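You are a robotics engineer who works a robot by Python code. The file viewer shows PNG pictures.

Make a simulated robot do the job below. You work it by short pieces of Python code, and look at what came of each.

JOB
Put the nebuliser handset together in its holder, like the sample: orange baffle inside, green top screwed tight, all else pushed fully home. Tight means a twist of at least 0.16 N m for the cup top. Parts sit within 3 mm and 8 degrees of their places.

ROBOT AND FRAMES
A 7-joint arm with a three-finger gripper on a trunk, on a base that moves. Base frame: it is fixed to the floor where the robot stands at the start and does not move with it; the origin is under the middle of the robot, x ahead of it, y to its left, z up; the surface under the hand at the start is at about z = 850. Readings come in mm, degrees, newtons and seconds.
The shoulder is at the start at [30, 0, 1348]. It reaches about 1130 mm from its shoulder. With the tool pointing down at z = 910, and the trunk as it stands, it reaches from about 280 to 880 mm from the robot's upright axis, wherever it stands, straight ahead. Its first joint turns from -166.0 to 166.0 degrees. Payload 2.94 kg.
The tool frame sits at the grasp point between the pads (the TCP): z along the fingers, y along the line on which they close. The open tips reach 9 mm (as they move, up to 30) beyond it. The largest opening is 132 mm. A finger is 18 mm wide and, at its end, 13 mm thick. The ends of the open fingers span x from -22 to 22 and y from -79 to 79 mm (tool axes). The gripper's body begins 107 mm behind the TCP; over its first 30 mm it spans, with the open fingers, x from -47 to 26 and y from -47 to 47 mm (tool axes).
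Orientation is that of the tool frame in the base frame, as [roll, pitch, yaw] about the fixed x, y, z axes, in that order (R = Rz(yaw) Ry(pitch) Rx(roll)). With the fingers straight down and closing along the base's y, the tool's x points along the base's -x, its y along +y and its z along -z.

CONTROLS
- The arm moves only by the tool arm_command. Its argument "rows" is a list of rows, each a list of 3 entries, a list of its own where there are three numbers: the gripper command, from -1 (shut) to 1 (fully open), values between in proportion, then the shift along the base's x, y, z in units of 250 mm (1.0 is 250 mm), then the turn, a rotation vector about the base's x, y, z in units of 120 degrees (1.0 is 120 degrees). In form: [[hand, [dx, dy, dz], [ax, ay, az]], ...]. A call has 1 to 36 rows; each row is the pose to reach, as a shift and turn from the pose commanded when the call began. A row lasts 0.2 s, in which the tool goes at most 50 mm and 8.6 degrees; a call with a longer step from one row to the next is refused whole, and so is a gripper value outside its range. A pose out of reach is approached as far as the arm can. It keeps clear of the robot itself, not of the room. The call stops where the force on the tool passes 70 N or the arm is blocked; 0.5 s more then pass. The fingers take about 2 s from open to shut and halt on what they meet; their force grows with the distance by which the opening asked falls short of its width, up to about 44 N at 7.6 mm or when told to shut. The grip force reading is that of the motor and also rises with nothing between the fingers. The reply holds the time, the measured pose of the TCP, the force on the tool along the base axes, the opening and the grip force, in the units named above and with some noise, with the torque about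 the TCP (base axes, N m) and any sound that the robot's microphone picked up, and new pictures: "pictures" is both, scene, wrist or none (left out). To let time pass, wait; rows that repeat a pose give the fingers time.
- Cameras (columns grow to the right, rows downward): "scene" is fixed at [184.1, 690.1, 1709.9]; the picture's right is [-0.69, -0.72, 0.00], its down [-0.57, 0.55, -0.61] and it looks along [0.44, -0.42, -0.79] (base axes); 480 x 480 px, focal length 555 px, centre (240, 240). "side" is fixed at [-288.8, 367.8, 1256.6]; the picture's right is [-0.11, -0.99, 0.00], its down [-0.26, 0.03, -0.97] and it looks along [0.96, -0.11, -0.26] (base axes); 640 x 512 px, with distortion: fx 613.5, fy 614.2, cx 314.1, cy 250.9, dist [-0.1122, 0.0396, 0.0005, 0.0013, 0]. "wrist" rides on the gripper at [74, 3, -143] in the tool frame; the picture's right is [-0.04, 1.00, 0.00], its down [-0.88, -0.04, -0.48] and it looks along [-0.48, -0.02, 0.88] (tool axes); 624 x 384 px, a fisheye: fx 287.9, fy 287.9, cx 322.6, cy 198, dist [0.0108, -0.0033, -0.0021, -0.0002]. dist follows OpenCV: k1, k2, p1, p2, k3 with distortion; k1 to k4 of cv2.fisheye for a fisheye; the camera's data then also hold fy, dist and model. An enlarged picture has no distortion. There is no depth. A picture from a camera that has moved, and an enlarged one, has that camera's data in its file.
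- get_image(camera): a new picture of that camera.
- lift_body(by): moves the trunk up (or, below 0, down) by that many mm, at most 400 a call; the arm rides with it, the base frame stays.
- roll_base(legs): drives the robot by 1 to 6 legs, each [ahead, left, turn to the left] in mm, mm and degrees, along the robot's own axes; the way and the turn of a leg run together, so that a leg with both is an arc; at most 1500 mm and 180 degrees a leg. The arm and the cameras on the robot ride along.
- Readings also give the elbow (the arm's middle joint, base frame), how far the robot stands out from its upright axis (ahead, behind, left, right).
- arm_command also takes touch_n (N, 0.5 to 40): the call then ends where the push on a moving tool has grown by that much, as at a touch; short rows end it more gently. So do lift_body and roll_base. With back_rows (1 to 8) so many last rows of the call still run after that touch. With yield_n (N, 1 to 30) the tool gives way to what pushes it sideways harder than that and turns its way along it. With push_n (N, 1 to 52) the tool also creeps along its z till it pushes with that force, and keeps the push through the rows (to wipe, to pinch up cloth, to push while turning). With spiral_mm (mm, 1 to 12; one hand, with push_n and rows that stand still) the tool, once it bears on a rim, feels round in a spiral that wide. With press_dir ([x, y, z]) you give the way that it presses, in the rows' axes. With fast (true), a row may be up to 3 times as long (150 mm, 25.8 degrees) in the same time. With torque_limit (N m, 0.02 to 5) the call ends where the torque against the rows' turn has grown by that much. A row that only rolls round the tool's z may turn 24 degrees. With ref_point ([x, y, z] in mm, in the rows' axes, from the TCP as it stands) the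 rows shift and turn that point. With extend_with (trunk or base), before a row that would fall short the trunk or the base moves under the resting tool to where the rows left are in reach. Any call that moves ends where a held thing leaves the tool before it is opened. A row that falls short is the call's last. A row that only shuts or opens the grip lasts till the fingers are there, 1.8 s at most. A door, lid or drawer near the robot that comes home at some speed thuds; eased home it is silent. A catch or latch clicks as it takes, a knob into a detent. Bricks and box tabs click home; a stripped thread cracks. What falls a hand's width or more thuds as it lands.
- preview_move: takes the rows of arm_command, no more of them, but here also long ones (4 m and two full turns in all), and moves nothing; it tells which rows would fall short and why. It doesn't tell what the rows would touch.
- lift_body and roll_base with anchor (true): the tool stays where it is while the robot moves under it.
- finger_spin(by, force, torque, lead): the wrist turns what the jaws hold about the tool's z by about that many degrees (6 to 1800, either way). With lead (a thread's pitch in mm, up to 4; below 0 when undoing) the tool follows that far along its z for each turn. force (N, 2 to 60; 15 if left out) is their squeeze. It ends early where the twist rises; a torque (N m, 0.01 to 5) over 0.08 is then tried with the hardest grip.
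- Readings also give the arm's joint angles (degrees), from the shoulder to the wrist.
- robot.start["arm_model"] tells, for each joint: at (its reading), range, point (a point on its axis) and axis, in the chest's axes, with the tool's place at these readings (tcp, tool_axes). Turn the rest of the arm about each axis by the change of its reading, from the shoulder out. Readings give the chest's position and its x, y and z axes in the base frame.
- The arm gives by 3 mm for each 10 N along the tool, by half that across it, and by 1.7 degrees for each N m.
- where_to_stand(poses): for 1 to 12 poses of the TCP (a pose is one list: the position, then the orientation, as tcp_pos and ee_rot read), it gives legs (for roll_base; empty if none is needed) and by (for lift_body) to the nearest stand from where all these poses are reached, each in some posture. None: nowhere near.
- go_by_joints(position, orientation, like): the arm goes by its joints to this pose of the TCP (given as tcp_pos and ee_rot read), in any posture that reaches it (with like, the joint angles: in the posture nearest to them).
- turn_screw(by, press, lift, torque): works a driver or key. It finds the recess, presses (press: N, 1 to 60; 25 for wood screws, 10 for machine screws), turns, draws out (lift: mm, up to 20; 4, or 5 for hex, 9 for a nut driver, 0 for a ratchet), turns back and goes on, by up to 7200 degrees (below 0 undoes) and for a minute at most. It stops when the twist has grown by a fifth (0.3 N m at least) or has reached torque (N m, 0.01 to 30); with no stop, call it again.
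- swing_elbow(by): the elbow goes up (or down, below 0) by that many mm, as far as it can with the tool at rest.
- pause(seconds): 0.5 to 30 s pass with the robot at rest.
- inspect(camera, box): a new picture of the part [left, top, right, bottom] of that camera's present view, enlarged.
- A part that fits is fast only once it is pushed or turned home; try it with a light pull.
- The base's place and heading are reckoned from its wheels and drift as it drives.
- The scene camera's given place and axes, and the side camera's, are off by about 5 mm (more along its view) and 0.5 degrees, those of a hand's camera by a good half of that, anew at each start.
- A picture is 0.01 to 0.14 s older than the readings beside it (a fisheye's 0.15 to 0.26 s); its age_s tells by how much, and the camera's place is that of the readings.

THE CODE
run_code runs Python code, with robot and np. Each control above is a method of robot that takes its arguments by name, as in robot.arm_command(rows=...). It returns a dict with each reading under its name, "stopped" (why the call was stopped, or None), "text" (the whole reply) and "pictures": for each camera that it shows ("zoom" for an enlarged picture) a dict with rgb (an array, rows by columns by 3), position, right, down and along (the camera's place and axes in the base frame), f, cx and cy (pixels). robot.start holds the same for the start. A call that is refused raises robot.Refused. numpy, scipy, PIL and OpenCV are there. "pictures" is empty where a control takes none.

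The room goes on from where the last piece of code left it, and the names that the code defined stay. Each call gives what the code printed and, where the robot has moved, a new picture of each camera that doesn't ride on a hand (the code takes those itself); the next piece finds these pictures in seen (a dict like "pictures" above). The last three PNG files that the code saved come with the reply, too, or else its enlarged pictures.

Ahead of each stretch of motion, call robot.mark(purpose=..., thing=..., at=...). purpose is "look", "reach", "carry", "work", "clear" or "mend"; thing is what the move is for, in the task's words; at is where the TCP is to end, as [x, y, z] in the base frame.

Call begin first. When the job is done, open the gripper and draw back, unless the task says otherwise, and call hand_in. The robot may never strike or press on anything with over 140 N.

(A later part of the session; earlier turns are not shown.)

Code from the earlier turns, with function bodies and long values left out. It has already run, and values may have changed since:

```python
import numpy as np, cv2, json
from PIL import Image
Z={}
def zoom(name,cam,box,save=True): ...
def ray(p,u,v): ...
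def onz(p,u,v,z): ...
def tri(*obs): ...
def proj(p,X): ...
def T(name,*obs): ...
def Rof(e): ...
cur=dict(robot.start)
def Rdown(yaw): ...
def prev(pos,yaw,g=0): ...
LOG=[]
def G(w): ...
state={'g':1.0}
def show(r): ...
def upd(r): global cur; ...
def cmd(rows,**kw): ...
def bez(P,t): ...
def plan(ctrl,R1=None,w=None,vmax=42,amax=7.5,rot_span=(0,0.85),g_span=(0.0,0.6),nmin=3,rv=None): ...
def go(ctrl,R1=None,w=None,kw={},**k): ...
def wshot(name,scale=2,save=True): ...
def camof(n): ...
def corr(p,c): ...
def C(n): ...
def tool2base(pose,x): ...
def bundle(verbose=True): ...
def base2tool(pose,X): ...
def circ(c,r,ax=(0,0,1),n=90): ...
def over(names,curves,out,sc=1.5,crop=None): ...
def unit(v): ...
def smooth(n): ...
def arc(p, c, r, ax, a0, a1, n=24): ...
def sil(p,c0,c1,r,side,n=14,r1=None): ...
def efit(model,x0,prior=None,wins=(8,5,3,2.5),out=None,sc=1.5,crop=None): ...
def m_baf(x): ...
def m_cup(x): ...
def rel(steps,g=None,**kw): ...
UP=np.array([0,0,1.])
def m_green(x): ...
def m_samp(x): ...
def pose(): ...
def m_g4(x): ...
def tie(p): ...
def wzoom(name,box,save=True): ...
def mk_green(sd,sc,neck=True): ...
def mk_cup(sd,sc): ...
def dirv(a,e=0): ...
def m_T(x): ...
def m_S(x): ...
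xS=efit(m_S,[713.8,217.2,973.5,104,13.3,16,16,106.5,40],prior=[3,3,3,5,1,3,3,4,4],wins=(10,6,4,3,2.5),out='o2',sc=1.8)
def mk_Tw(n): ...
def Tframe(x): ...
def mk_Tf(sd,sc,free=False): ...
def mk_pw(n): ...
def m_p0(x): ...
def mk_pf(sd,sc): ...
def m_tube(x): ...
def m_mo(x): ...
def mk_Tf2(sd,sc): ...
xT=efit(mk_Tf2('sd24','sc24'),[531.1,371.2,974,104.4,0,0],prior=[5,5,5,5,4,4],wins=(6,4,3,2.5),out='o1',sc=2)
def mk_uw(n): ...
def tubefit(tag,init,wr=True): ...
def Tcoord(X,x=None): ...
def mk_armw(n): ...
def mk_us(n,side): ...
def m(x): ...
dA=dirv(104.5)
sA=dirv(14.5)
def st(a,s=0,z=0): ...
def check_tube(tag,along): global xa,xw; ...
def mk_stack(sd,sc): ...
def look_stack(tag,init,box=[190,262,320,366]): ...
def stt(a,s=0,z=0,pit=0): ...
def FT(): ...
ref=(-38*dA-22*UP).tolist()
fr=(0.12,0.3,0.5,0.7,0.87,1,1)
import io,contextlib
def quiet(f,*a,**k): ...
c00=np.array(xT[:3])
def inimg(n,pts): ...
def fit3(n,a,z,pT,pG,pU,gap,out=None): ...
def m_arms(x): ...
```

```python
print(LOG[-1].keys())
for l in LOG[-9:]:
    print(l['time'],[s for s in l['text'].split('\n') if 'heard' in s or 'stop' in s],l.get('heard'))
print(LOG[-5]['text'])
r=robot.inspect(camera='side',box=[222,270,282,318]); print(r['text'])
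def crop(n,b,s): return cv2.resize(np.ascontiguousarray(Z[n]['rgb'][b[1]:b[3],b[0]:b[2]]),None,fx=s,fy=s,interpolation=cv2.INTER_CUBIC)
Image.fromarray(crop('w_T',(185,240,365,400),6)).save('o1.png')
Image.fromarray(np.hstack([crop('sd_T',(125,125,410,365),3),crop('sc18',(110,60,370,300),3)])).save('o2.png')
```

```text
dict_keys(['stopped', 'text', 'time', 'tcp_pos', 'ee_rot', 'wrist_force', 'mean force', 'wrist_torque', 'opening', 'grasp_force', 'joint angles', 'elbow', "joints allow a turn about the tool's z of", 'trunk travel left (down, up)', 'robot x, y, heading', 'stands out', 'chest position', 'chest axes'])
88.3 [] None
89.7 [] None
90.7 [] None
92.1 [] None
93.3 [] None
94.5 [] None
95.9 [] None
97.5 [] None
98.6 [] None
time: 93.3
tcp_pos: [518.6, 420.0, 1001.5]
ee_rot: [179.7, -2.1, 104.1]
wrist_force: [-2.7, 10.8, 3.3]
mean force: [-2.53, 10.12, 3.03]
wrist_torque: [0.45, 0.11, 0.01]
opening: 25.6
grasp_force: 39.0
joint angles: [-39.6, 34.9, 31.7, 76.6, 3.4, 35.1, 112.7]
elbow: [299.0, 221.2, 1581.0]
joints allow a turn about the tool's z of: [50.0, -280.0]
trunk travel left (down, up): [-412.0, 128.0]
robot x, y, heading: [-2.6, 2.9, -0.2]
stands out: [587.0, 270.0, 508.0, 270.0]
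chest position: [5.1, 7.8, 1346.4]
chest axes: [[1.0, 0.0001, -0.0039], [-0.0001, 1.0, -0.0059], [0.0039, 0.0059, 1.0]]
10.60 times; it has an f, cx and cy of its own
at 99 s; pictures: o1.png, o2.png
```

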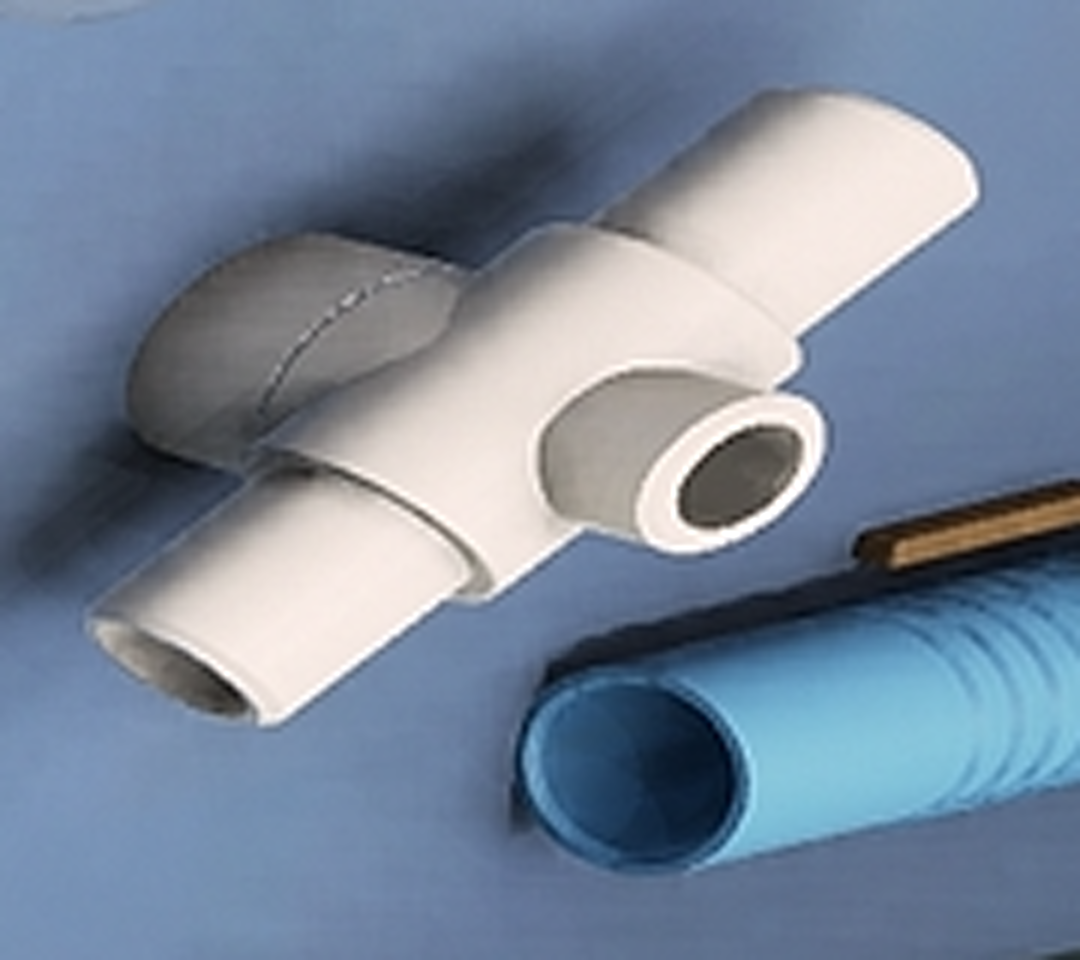

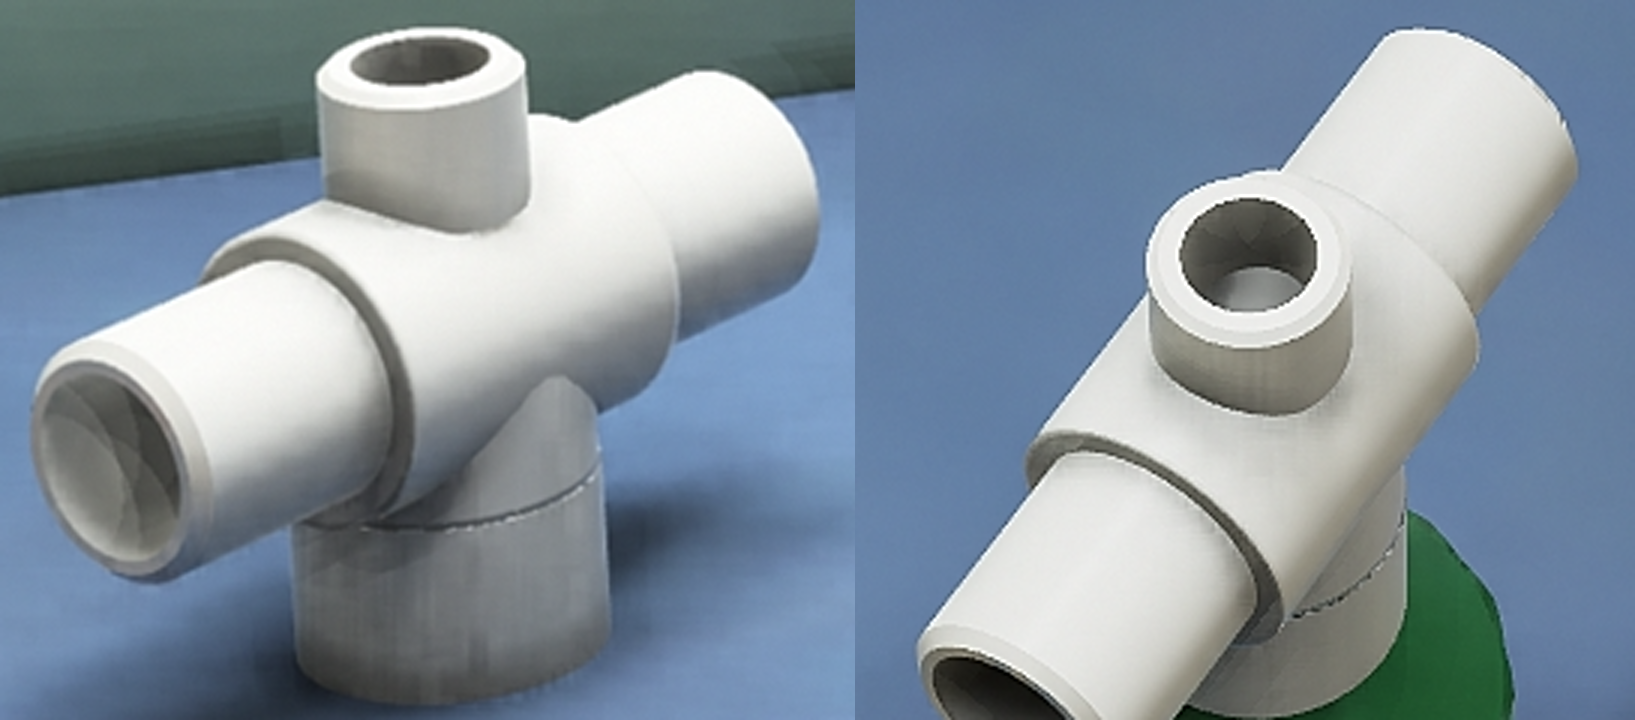

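```python
robot.mark(purpose='mend',thing='blue tube',at=[508.2,459.5,998])
r=rel([st(a,0,0.3) for a in (3,8,14,19,23,25)])
zoom('sd38','side',[150,255,290,367]); zoom('sc38','scene',[190,245,270,325],save=False)
t,g,u=fit3('sd38',0.3,0,-.5,0,0,29)
wzoom('w38',[232,90,412,290])
```

```text
t 100.1 pos [506.6, 458.1, 999.3] rot [-180.0, -0.1, 104.4] F [-0.9, 0.2, 0.0] Tq [-0.05, 0.04, -0.05] open 25.6 gf 38.7 stopped None
    joint angles: [-43.8, 38.3, 29.9, 72.9, 0.1, 38.5, 119.3] | joints allow a turn about the tool's z of: [50.0, -290.0]
sd38 T [ 1.05  0.08 -1.48] G [0.74 0.22 0.  ] tube [45.46 -0.45 -0.18] | gap 28.41 lat 0.62 mis 1.3 | T on neck: lat -0.46 ax -0.13 kink -1.5 False
at 100 s; pictures: scene, side, sd38.png, w38.png
```

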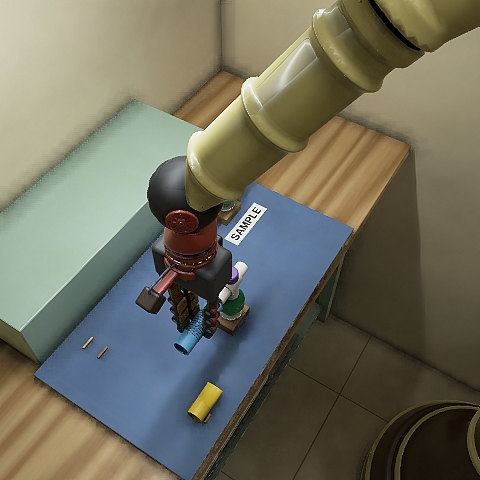

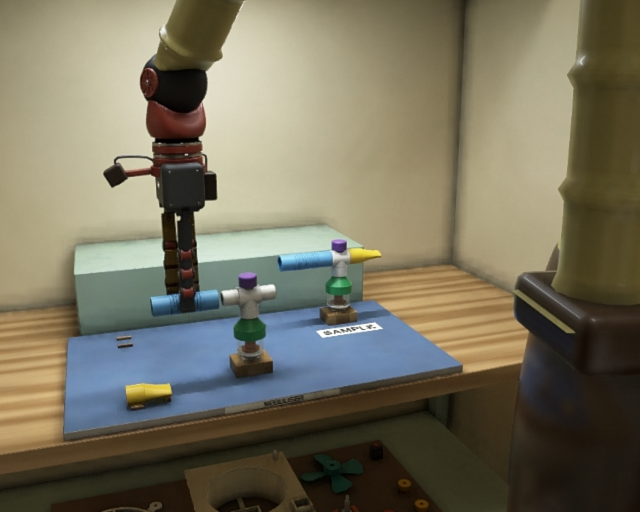

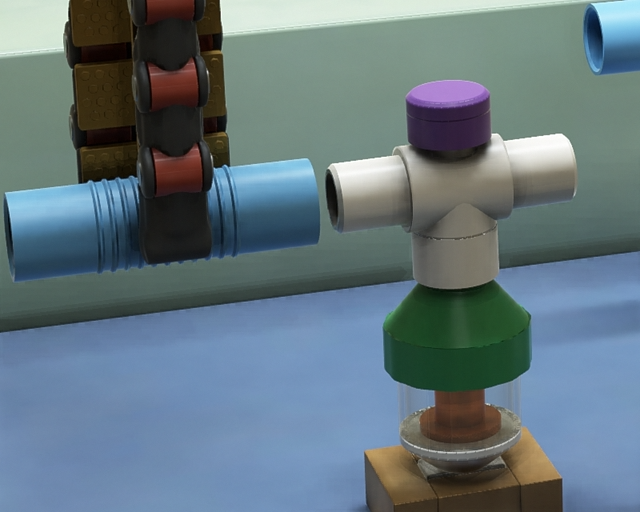

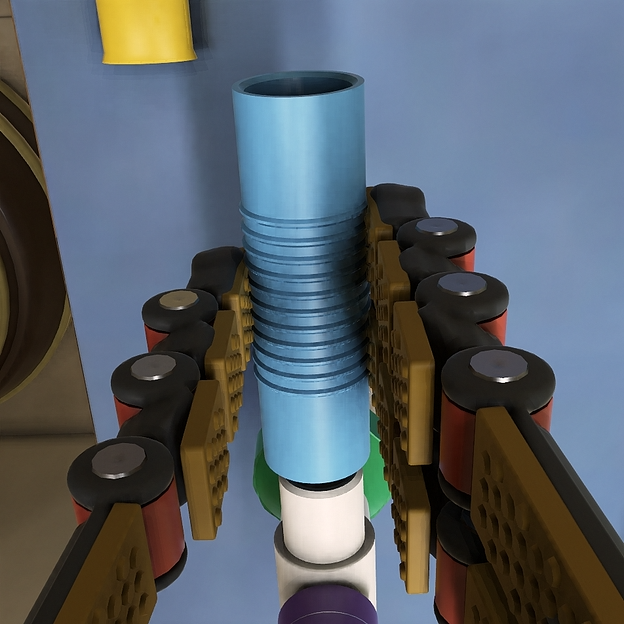

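```python
robot.mark(purpose='mend',thing='blue tube',at=[515.5,429,998.5])
def stage(tag,steps,guess,**kw):
    r=rel(steps,**kw); FT()
    zoom('sd'+tag,'side',[150,255,290,367],save=False)
    return fit3('sd'+tag,*guess)
t,g,u=stage('39',[st(-a,0.2,0) for a in (2.5,5.5,8,10,12,13)],(1,0,-1.4,0,0,15),touch_n=5)
t,g,u=stage('40',[st(-a) for a in (2,4,6,8,9)],(t[0],0,t[2],g[2],0,6),touch_n=5)
wzoom('w40',[272,200,372,300]); Image.fromarray(Z['sd40']['rgb']).save('sd40.png')
```

```text
t 101.6 pos [511.3, 447.1, 997.5] rot [-180.0, -0.1, 104.4] F [0.6, 0.1, -0.3] Tq [0.01, 0.03, 0.0] open 25.6 gf 38.7 stopped None
    joint angles: [-42.8, 37.8, 30.2, 73.6, 0.2, 38.0, 118.3] | joints allow a turn about the tool's z of: [50.0, -290.0]
F along -0.1 side 0.6 z -0.3 Tq sA 0.02
sd39 T [ 1.09  0.08 -1.48] G [ 0.85  0.22 -0.12] tube [33.42 -0.44 -0.06] | gap 16.33 lat 0.31 mis 1.4 | T on neck: lat -0.48 ax -0.12 kink -1.4 True
t 102.8 pos [513.3, 438.0, 998.6] rot [-180.0, -0.1, 104.4] F [-0.1, -0.6, 0.4] Tq [0.0, 0.03, 0.0] open 25.6 gf 38.8 stopped None
    joint angles: [-42.1, 37.1, 30.6, 74.3, 0.2, 37.5, 117.6] | joints allow a turn about the tool's z of: [50.0, -290.0]
F along -0.6 side -0.2 z 0.4 Tq sA 0.01
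sd40 T [ 1.05  0.09 -1.5 ] G [0.66 0.16 0.28] tube [24.36 -0.24 -0.05] | gap 7.31 lat 0.28 mis 1.4 | T on neck: lat -0.54 ax -0.06 kink -1.8 True
at 103 s; pictures: scene, side, w40.png, sd40.png
```

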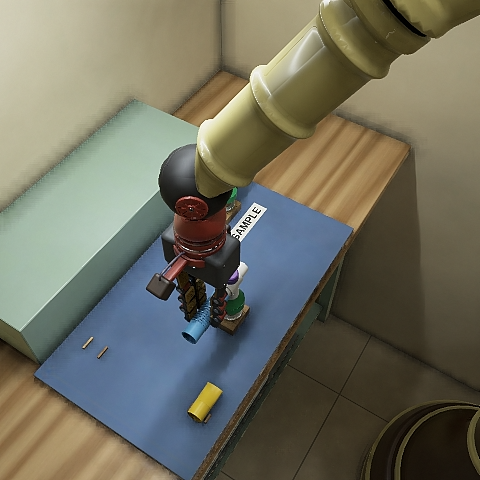

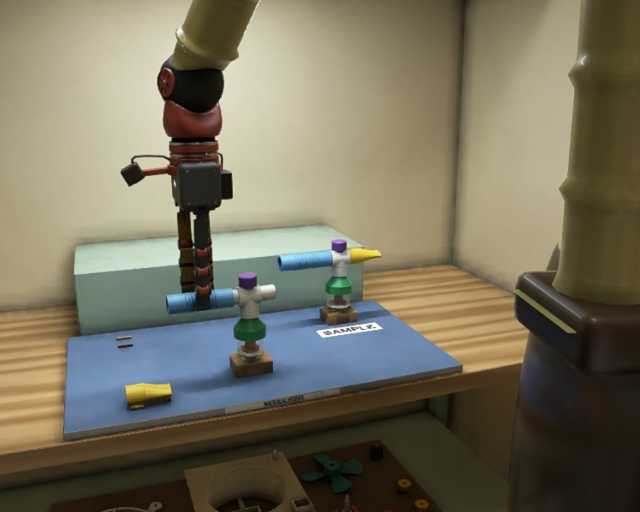

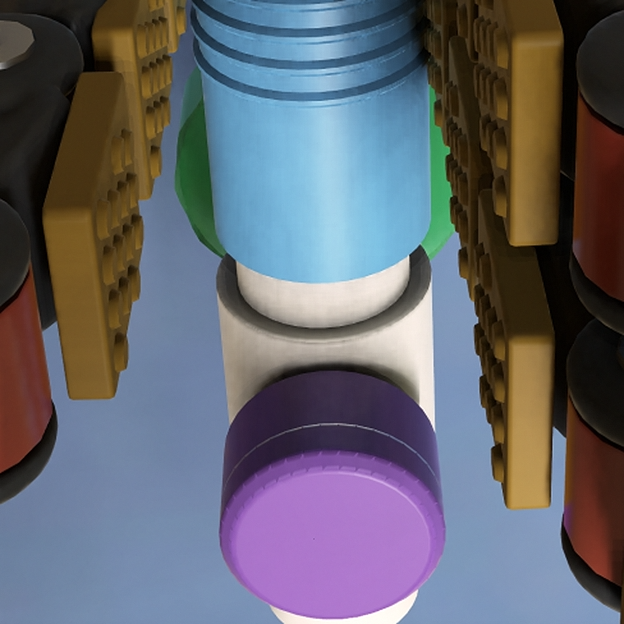

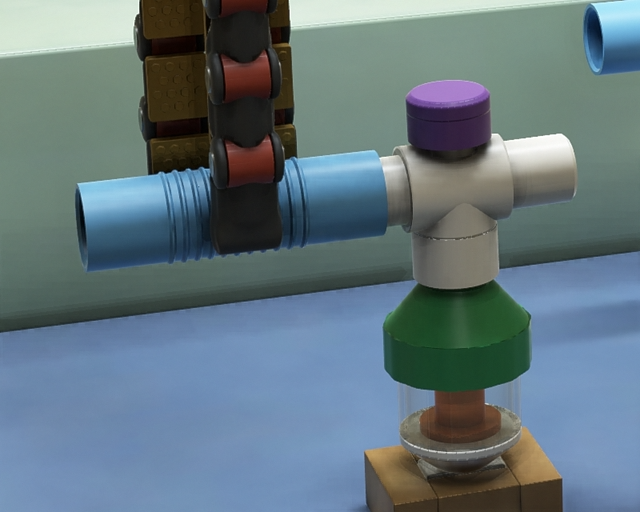

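```python
t,g,u=stage('41',[st(-a) for a in (1.5,3,4.3)],(t[0],0,t[2],g[2],0,3),touch_n=5)
t,g,u=stage('42',[st(-a) for a in (1.2,2.4)],(t[0],0,t[2],g[2],0,1),touch_n=5)
wzoom('w42',[272,200,372,300]); Image.fromarray(Z['sd42']['rgb']).save('sd42.png')
```

```text
t 103.8 pos [514.9, 433.8, 998.3] rot [-180.0, -0.1, 104.4] F [-0.5, 0.0, -0.1] Tq [0.03, 0.0, 0.01] open 25.6 gf 38.7 stopped None
    joint angles: [-41.7, 36.9, 30.7, 74.7, 0.2, 37.3, 117.2] | joints allow a turn about the tool's z of: [50.0, -290.0]
F along 0.1 side -0.5 z -0.1 Tq sA 0.03
sd41 T [ 1.07  0.07 -1.52] G [ 0.97  0.21 -0.24] tube [19.81 -0.28 -0.06] | gap 2.75 lat 0.15 mis 1.5 | T on neck: lat -0.58 ax -0.14 kink -1.3 True
t 104.8 pos [515.0, 431.0, 1000.5] rot [-180.0, -0.1, 104.4] F [-1.6, 0.1, 0.5] Tq [0.0, 0.02, -0.01] open 25.6 gf 39.5 stopped None
    joint angles: [-41.5, 36.7, 30.9, 74.9, 0.2, 37.1, 117.0] | joints allow a turn about the tool's z of: [50.0, -290.0]
F along 0.5 side -1.5 z 0.5 Tq sA 0.01
sd42 T [ 0.8   0.01 -1.31] G [0.15 0.07 0.78] tube [16.84 -0.43 -0.06] | gap 0.06 lat -0.08 mis 1.3 | T on neck: lat -0.44 ax -0.04 kink -2.1 True
at 105 s; pictures: scene, side, w42.png, sd42.png
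```

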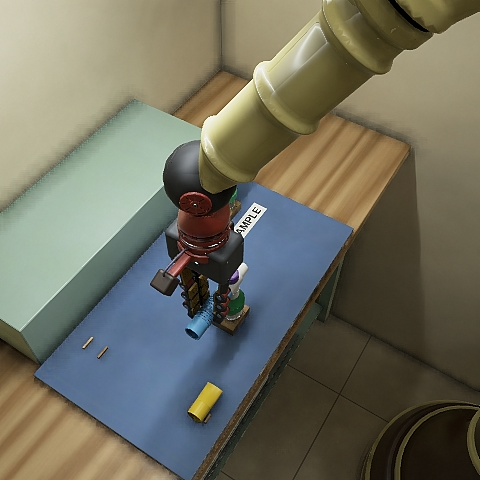

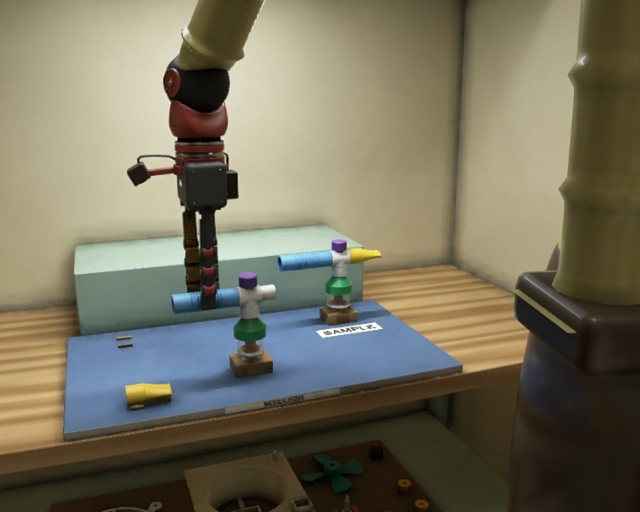

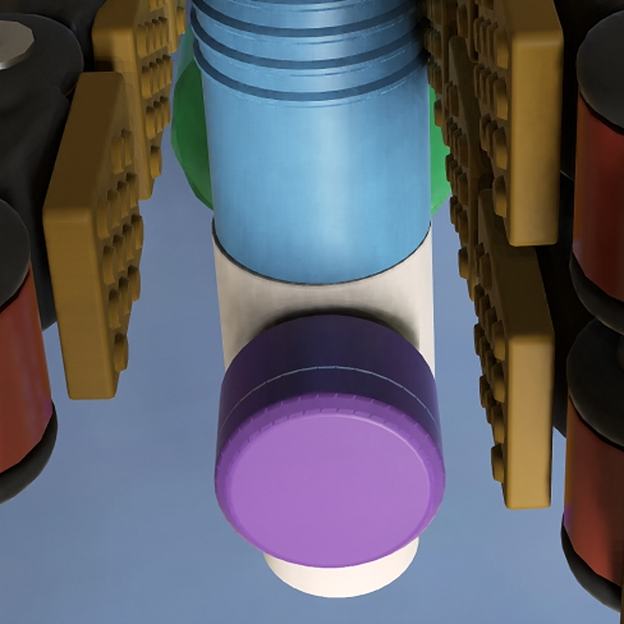

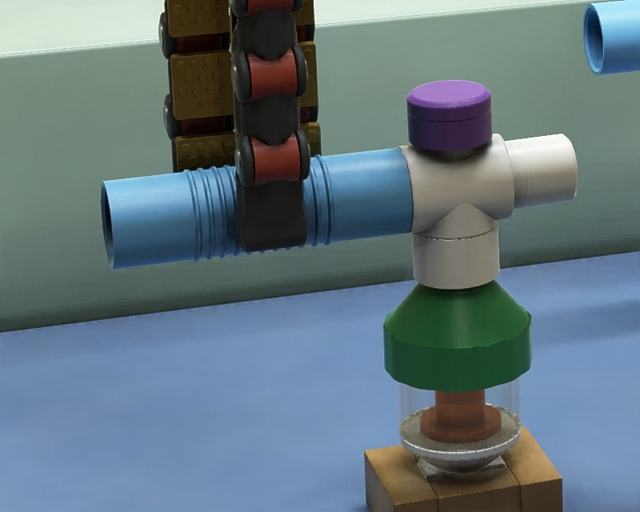

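```python
ref=(-35*dA-25*UP).tolist()
path=[(-2,0.5,1),(-4.5,1.0,2.3),(-7,1.4,3.6),(-9.5,1.8,4.8),(-12,2.1,5.7),(-14.3,2.3,6.4),(-16.3,2.4,6.8)]
t,g,u=stage('43',[stt(a,0,z,p_) for a,z,p_ in path+path[-1:]*2],(-12,1,7,7,6.5,0),ref_point=ref,touch_n=14)
wzoom('w43',[272,200,372,300]); Image.fromarray(Z['sd43']['rgb']).save('sd43.png')
```

```text
t 106.8 pos [518.6, 414.5, 1007.5] rot [179.8, -7.8, 104.3] F [-2.9, 9.0, 1.7] Tq [0.39, 0.12, 0.0] open 25.6 gf 38.9 stopped None
    mean force: [-2.54, 8.98, 1.2] | joint angles: [-37.1, 32.8, 33.2, 78.2, 13.4, 32.9, 101.7] | joints allow a turn about the tool's z of: [70.0, -270.0]
F along 9.3 side -0.2 z 1.2 Tq sA 0.41
sd43 T [-12.04   0.54   7.65] G [-11.38   0.79   6.82] tube [3.73 2.43 7.62] | gap -0.12 lat -0.23 mis -0.0 | T on neck: lat -0.25 ax -0.16 kink 0.8 True
at 107 s; pictures: scene, side, w43.png, sd43.png
```

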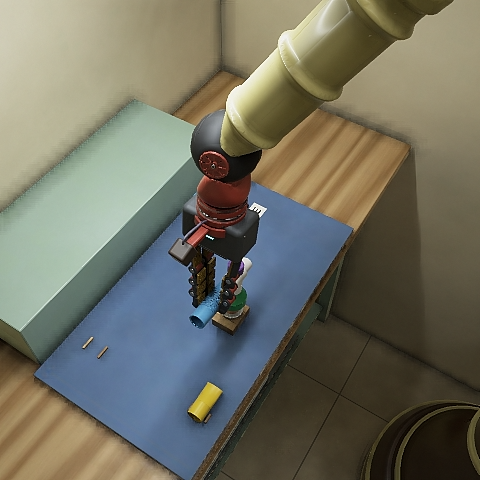

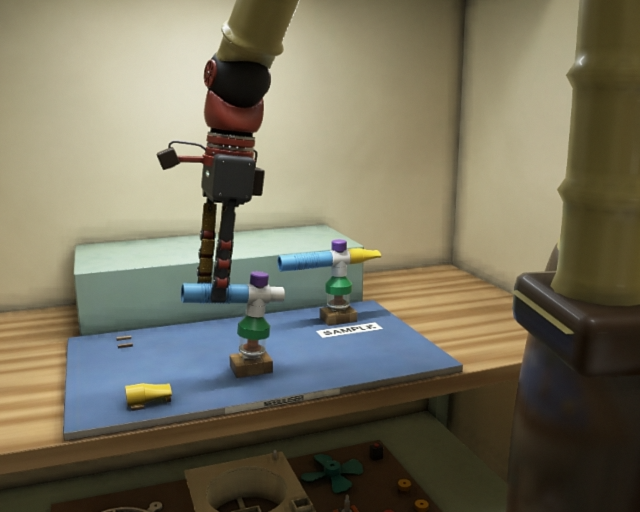

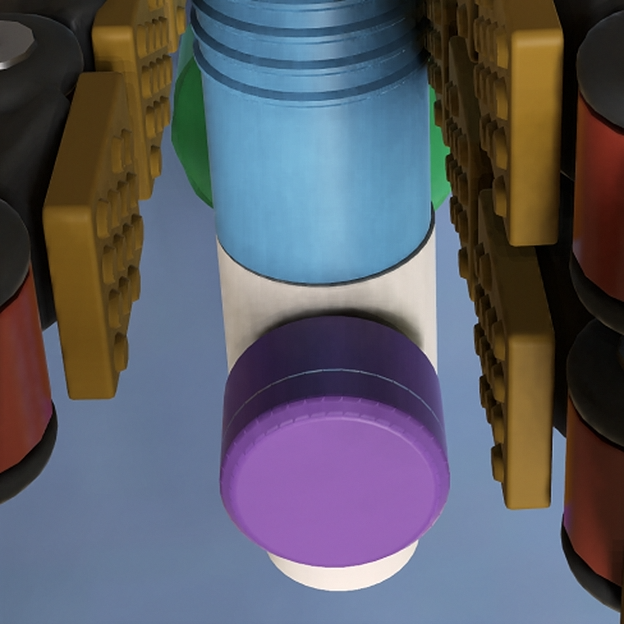

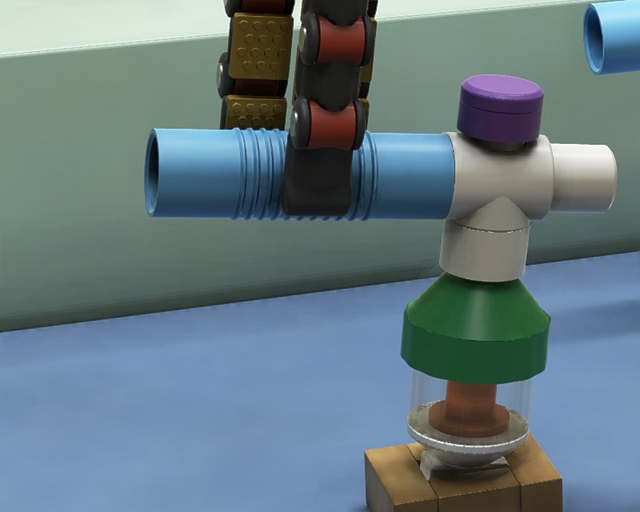

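```python
ref=(-38*dA-20*UP).tolist()
path=[(-1.7,0,0.3),(-3.4,-0.1,0.6),(-5.1,-0.2,0.9),(-6.8,-0.3,1.2)]
t,g,u=stage('44',[stt(a,0,z,p_) for a,z,p_ in path+path[-1:]*2],(-15,1,9.5,8,9,0),ref_point=ref,touch_n=16)
Image.fromarray(Z['sd44']['rgb']).save('sd44.png')
```

```text
t 108.2 pos [522.4, 411.2, 1008.4] rot [179.8, -8.9, 104.2] F [-4.9, 17.2, 5.9] Tq [0.61, 0.27, -0.03] open 25.6 gf 39.4 stopped None
    mean force: [-5.27, 17.02, 5.88] | joint angles: [-36.1, 32.4, 33.6, 78.4, 15.8, 32.6, 98.8] | joints allow a turn about the tool's z of: [70.0, -270.0]
F along 17.8 side -0.8 z 5.88 Tq sA 0.66
sd44 T [-14.34   1.23   9.21] G [-13.56   1.58   7.97] tube [1.27 3.54 8.88] | gap -0.22 lat -0.22 mis -0.3 | T on neck: lat -0.16 ax -0.23 kink 1.2 True
at 108 s; pictures: scene, side, sd44.png
```

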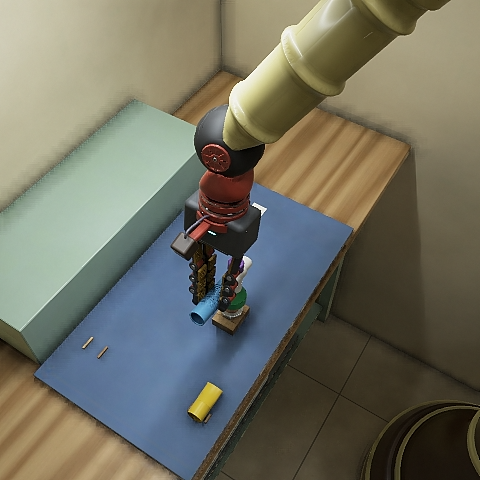

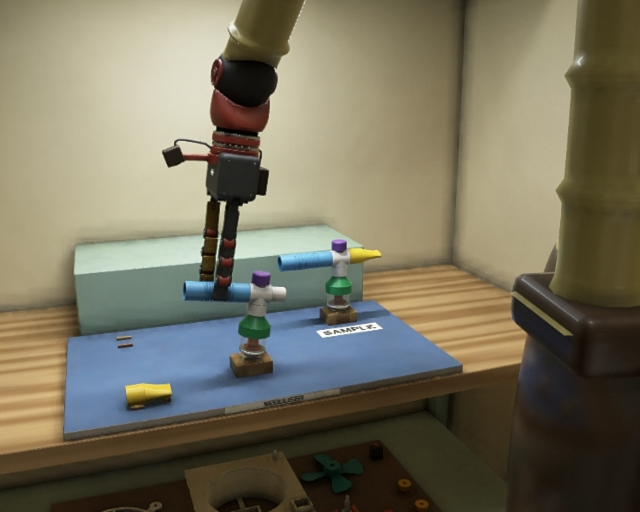

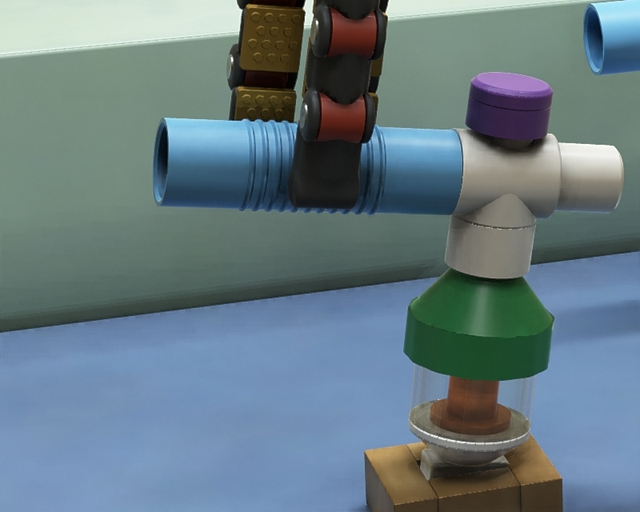

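```python
ref=(-38*dA-20*UP).tolist()
back=[(3.4,0.2,-0.6),(6.8,0.3,-1.2),(11,0,-2.3),(15.5,-0.6,-4.3),(19.5,-1.3,-6.4),(22.3,-1.9,-7.8),(22.3,-1.9,-7.8)]
t,g,u=stage('45',[stt(a,0,z,p_) for a,z,p_ in back],(0,0,0,0,0,0),ref_point=ref)
t,g,u=stage('46',[st(a) for a in (1.5,3,4,4,4)],(2,0,-1.5,-1,0,1.5),touch_n=5)
wzoom('w46',[272,200,372,300]); Image.fromarray(Z['sd46']['rgb']).save('sd46.png')
```

```text
t 109.8 pos [516.0, 428.2, 999.5] rot [-179.9, -0.1, 104.2] F [-0.3, 0.0, -0.3] Tq [0.01, -0.01, 0.01] open 25.6 gf 39.2 stopped None
    joint angles: [-41.3, 36.6, 30.8, 75.2, 0.5, 37.0, 116.6] | joints allow a turn about the tool's z of: [50.0, -290.0]
F along 0.1 side -0.3 z -0.3 Tq sA 0.01
sd45 T [-0.88  0.21 -0.3 ] G [-1.6  0.3  1.5] tube [14.96 -0.22  0.14] | gap -0.16 lat -0.34 mis 0.4 | T on neck: lat -0.22 ax -0.1 kink -1.8 True
t 111.1 pos [516.3, 433.2, 999.9] rot [-179.9, -0.2, 104.2] F [-0.7, 0.0, -0.4] Tq [0.01, 0.02, -0.01] open 25.6 gf 39.5 stopped None
    mean force: [-0.31, -0.03, -0.12] | joint angles: [-41.6, 36.7, 30.7, 74.9, 0.5, 37.3, 116.9] | joints allow a turn about the tool's z of: [50.0, -290.0]
F along 0.0 side -0.3 z -0.12 Tq sA 0.01
sd46 T [-0.88  0.23 -0.3 ] G [-1.56  0.33  1.46] tube [19.01  0.65  0.21] | gap 3.88 lat 0.53 mis 0.5 | T on neck: lat -0.24 ax -0.11 kink -1.8 True
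at 111 s; pictures: scene, side, w46.png, sd46.png
```

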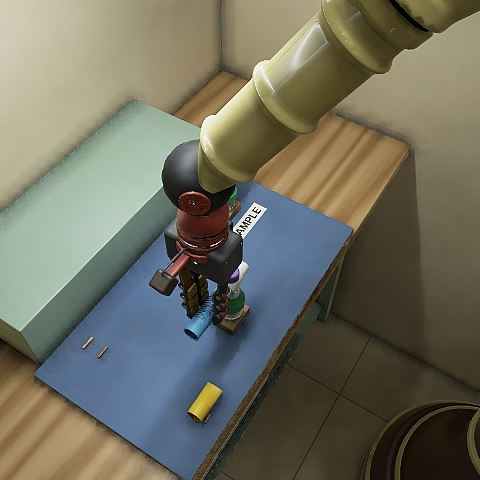

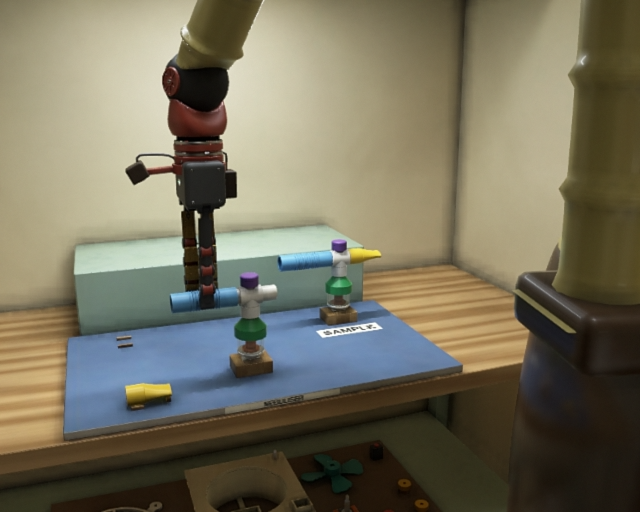

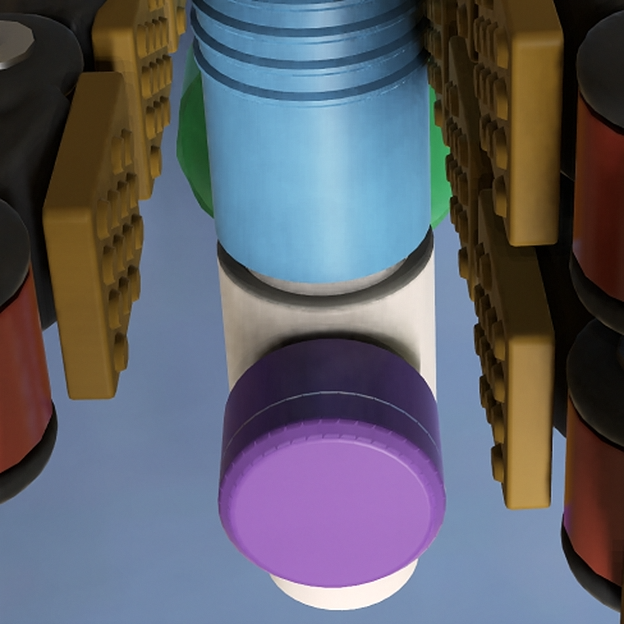

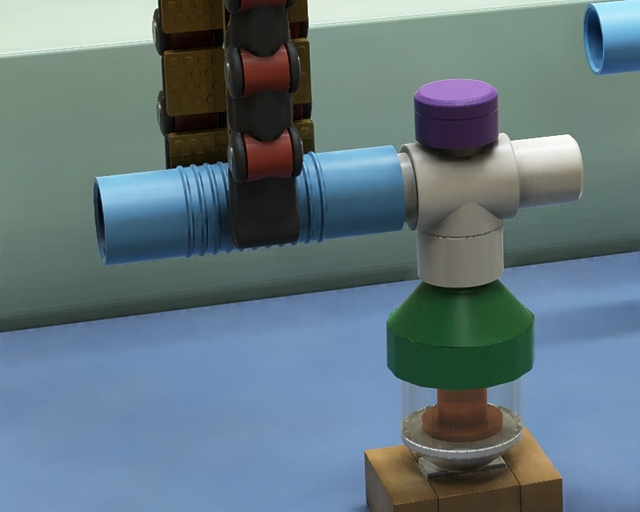

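```python
e_m=tool2base(pose(),[45.5,0,25.3]); e_s=np.array(xS[:3])+105.2*dirv(104)
ims=[]
for cam,key in (('scene','sc0'),('side','sd0')):
    row=[]
    for X in (e_m,e_s):
        u,v=proj(C(key),X)[0]; h=20 if cam=='scene' else 20
        b=[u-h,v-h,u+h,v+h] if cam=='scene' else [u-25,v-20,u+25,v+20]
        im=zoom('tmp',cam,[int(round(k)) for k in b],save=False)['rgb']
        row.append(cv2.resize(np.ascontiguousarray(im),(640,640 if cam=='scene' else 512)))
    ims.append(np.hstack(row))
Image.fromarray(np.vstack(ims)).save('o1.png')
wzoom('w47',[288,85,352,149])
```

```text
at 111 s; pictures: o1.png, w47.png
```

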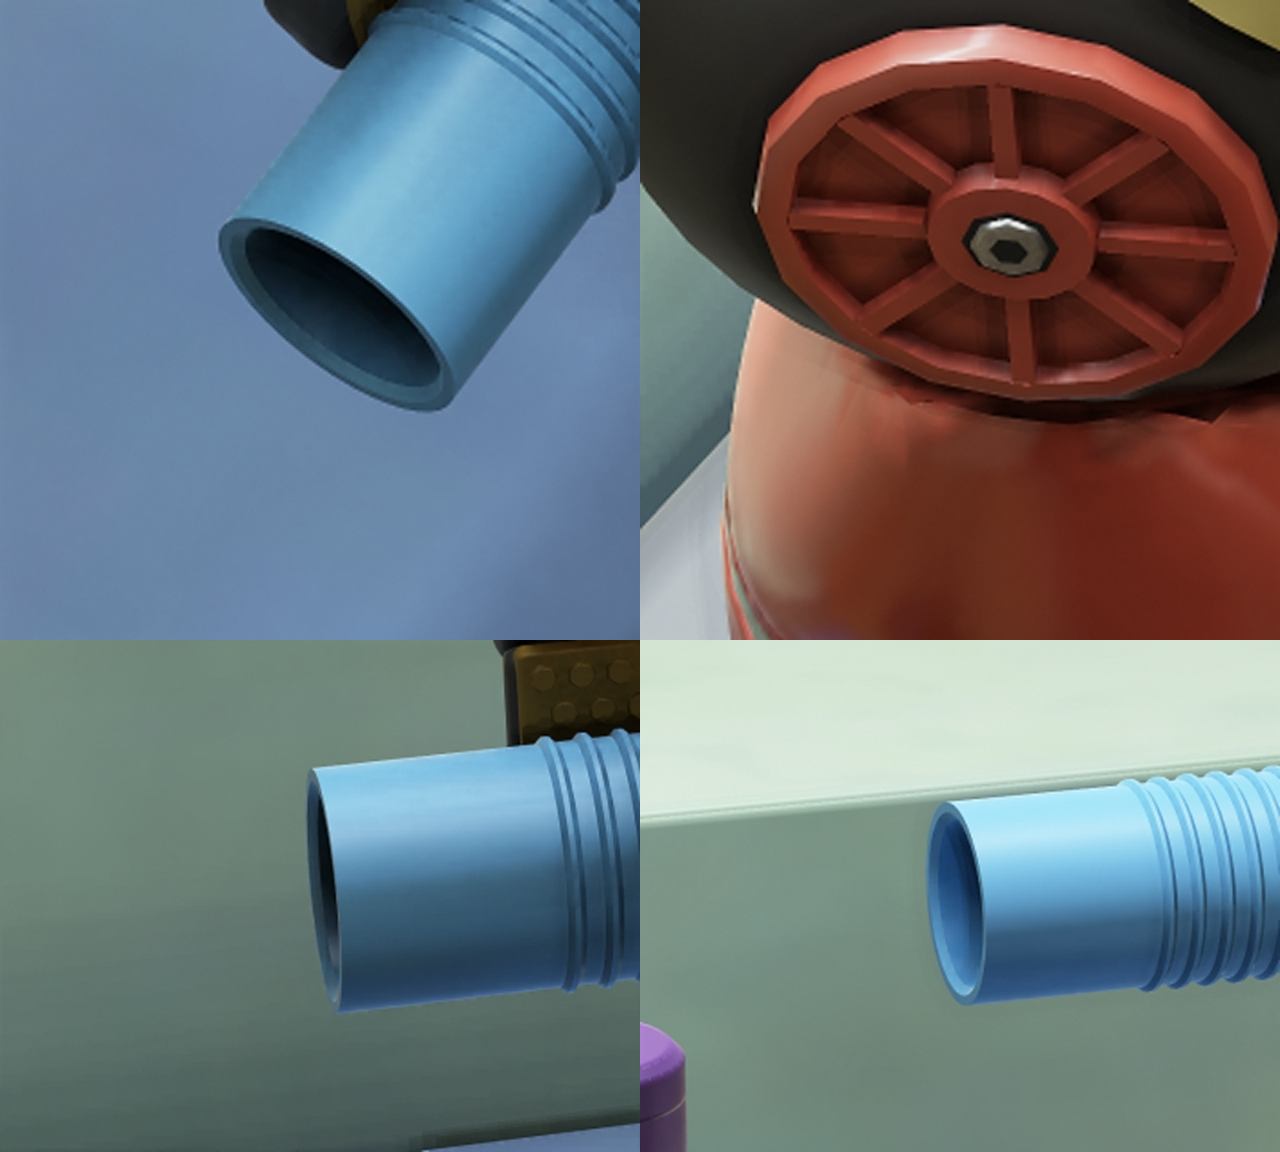

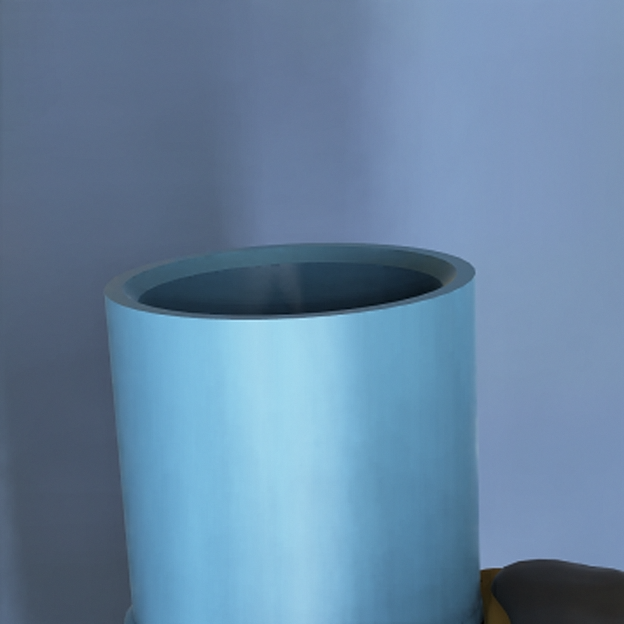

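```python
def orbit(center,r0,r1,r2,a0,da,z0,z1,yaw0,n=30,lead=4):
    # TCP path: out from radius r0 to r1, round by da degrees, in to r2
    p0=np.array(cur['tcp_pos']); rows=[]
    def P(rr,a,z): return np.array(center)+dirv(a)*rr+UP*z
    base=P(r0,a0,z0)
    for f in np.array([.12,.4,.72,.92])[:lead]: rows.append([state['g'],((P(r0+(r1-r0)*f,a0,z0)-base)/250).tolist(),[0,0,0]])
    uu=np.linspace(0,1,500); v=np.minimum(1,np.minimum(uu/0.12+0.15,(1-uu)/0.16+0.08)); c=np.cumsum(v); c=(c-c[0])/(c[-1]-c[0])
    for i in range(1,n+1):
        f=np.interp(i/n,uu,c); rr=r1+(r2-r1)*np.clip((f-0.85)/0.15,0,1)
        rows.append([state['g'],((P(rr,a0+da*f,z0+(z1-z0)*f)-base)/250).tolist(),[0,0,da*f/120]])
    return rows
ctr=c00-1.2*dA
rows=orbit(ctr,19+1.2+44.5,98,90,104.4,179.9,0,-0.2,0,n=26)
print(max(abs(rows[i+1][2][2]-rows[i][2][2])*120 for i in range(len(rows)-1)),robot.preview_move(rows=rows)['text'])
robot.mark(purpose='mend',thing='blue tube',at=(ctr-61*dA+25*UP).round(1).tolist())
r=cmd(rows)
zoom('sd48','side',[210,250,350,362]); wzoom('w48',[232,90,412,290]); zoom('sc48','scene',[195,215,290,310])
```

```text
7.784359430846255 every row is in reach
t 117.4 pos [553.7, 284.2, 998.9] rot [179.6, -0.4, -75.9] F [-0.5, -1.0, 0.8] Tq [-0.01, -0.02, 0.0] open 25.6 gf 39.0 stopped None
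    joint angles: [-28.5, 30.3, 34.7, 82.5, -0.4, 32.6, -75.3] | joints allow a turn about the tool's z of: [240.0, -90.0]
at 117 s; pictures: scene, side, sd48.png, w48.png, sc48.png
```

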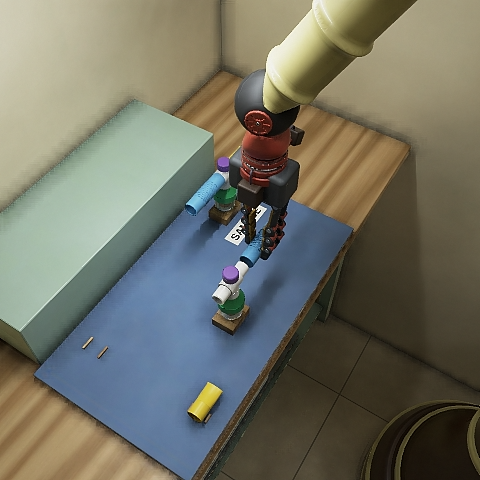

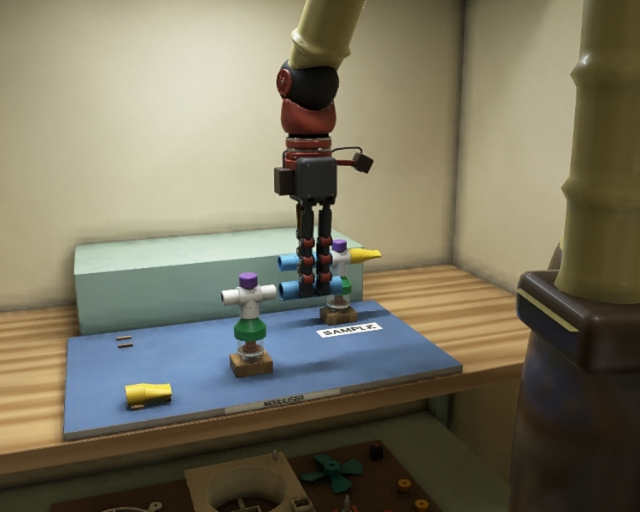

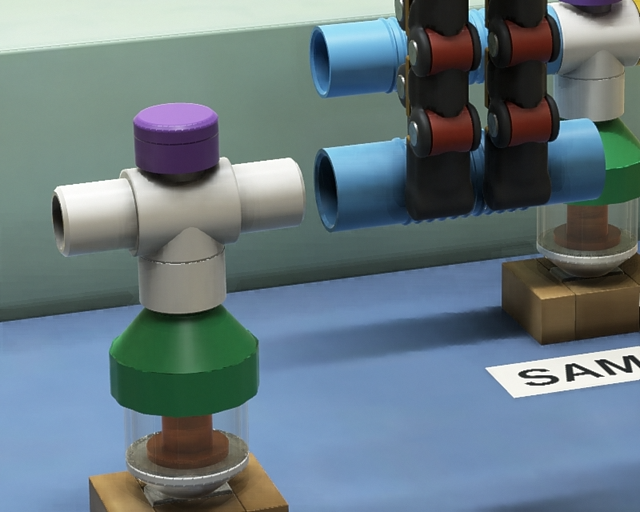

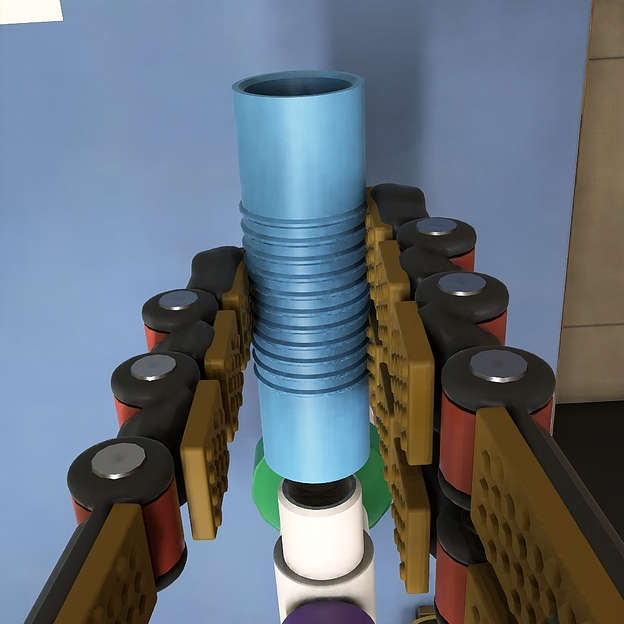

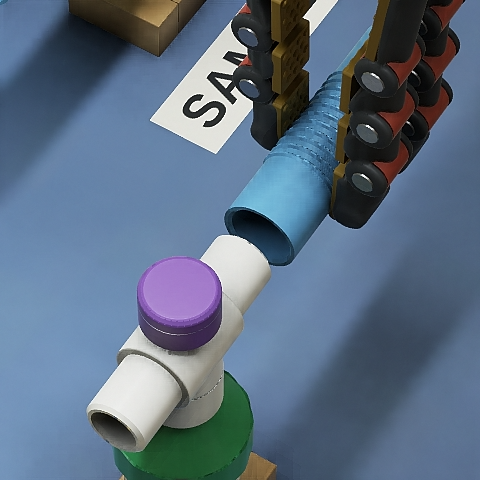

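```python
def fitR(n,a,z,pT,pG,pU,gap,L=90,near=(4,20),farr=(72,87),out=None,R=13.3,useFar=True):
    # part on the T's -y arm
    p=C(n)
    def fr(x): d=dirv(104.4,x[2]); return c00+dA*x[0]+UP*x[1],d,np.cross(sA,d)
    def mT(x):
        c,d,up=fr(x); o=[]
        for s in (1,-1): o+=[(n,sil(p,c+d*22,c+d*35,10.7,s,8))]*(not TUBE_ON)+[(n,sil(p,c-up*28,c-up*16,13.3,s,8)),(n,sil(p,c+up*16,c+up*27,13,s,8))]
        return o+[(n,arc(p,c-up*30,13.3,up,-70,70,16)),(n,arc(p,c+up*24,13,up,-70,70,12))]+[(n,arc(p,c+d*38,8.3,d,0,350,16))]*(not TUBE_ON)
    def mG(x):
        c,d,up=fr(x); o=[]
        for s in (1,-1): o+=[(n,sil(p,c-up*58,c-up*48,23.1,s,8))]
        return o+[(n,arc(p,c-up*60,23.1,up,-80,80,20)),(n,arc(p,c-up*46,23.1,up,-80,80,20))]
    def mU(x):
        c,d,up=fr(x); o=[]
        for s in (1,-1): o+=[(n,sil(p,c-d*near[0],c-d*near[1],R,s,12))]+([(n,sil(p,c-d*farr[0],c-d*farr[1],R,s,12))] if useFar else [])
        return o+[(n,arc(p,c,R,d,-70,70,12))]+([(n,arc(p,c-d*L,R,d,-70,70,12))] if useFar else [])
    t=quiet(efit,mT,[a,z,pT],prior=[4,4,4],wins=(7,4,3))
    g=quiet(efit,mG,[-104*np.radians(pG),z,pG],prior=[4,4,4],wins=(7,4,3))
    u=quiet(efit,mU,[t[0]-16-gap,z-(16+gap)*np.radians(pT),pU],prior=[4,4,4 if useFar else .3],wins=(9,6,4,3),out=out,sc=2)
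    ct,dt,ut=fr(t); cg,dg,ug=fr(g); cu,du,uu=fr(u)
    print(n,'T',t.round(2),'G',g.round(2),'part',u.round(2),'| gap',round(-(cu-ct)@dt-16,2),'lat',round((cu-ct)@ut,2),'mis',round(u[2]-t[2],1))
    return t,g,u
TUBE_ON=False
t,g,u=fitR('sd48',-0.9,0.2,-0.3,1.4,0,30,out='o1')
def m(x):
    c=np.array(x[:3]); d=dirv(104.2); o=[]
    for n in ('sd48','sc48'):
        p=C(n)
        for s in (1,-1): o+=[(n,sil(p,c-d*4,c-d*19,13.3,s,10))]
        o+=[(n,arc(p,c,13.3,d,-70,70,12)),(n,arc(p,c,13.3,d,120,240,10))]
    return o
xu=efit(m,list(c00+dA*u[0]+UP*u[1]),prior=[3,3,3],wins=(6,4,3),out='o2',sc=2)
xT2=efit(mk_Tf2('sd48','sc48'),list(c00-1*dA)+[104.5,0,0.4],prior=[5,5,5,5,4,4],wins=(6,4,3,2.5))
print(Tcoord(xu,xT2))
```

```text
sd48 T [ 0.4   0.01 -0.55] G [ 0.28  0.13 -0.11] part [-46.56  -0.2   -0.08] | gap 30.95 lat -0.66 mis 0.5
fit [543.1, 325.52, 974.11] rms 0.8
fit [530.94, 371.23, 974.48, 104.43, -0.56, -0.02] rms 0.74
[-47.29   0.38  -0.83]
at 117 s; pictures: o1.png, o2.png
```

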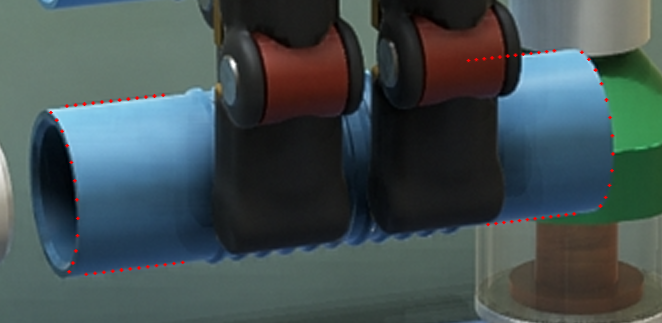

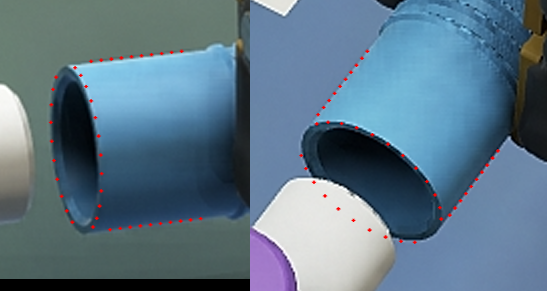

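```python
def stageR(tag,steps,guess,fk={},**kw):
    r=rel(steps,**kw); FT()
    zoom('sd'+tag,'side',[200,250,340,362],save=False)
    return fitR('sd'+tag,*guess,**fk)
t,g,u=stageR('49',[st(a,0,0.6) for a in (3,6.5,10,14,18,21.5,24,25.5)],(0.4,0,-0.5,0,0,5.5),touch_n=4)
if not cur['stopped']:
    t,g,u=stageR('50',[st(a) for a in (1.5,3,4.3)],(t[0],0,t[2],g[2],0,2),touch_n=4)
wzoom('w50',[272,200,372,300]); Image.fromarray(Z['sd50' if 'sd50' in Z else 'sd49']['rgb']).save('sd50.png')
```

```text
t 119.3 pos [549.8, 300.5, 1000.1] rot [179.7, -0.2, -76.0] F [0.1, -1.2, 2.4] Tq [0.06, 0.02, -0.01] open 25.6 gf 39.2 stopped stopped in row 7: the force on the tool changed by as much as was asked; the commanded pose now lies on the row's line, as far along as the tool got
    joint angles: [-30.0, 30.7, 34.4, 81.9, -0.2, 33.0, -73.9] | joints allow a turn about the tool's z of: [240.0, -90.0] | stopped in row 7: the force on the tool changed by as much as was asked; the commanded pose now lies on the row's line, as far along as the tool got
F along -1.2 side -0.2 z 2.4 Tq sA 0.06
sd49 T [ 1.63  0.18 -1.31] G [ 5.99  0.64 -3.83] part [-18.95   0.81  -0.43] | gap 4.59 lat 0.16 mis 0.9
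at 119 s; pictures: scene, side, w50.png, sd50.png
```

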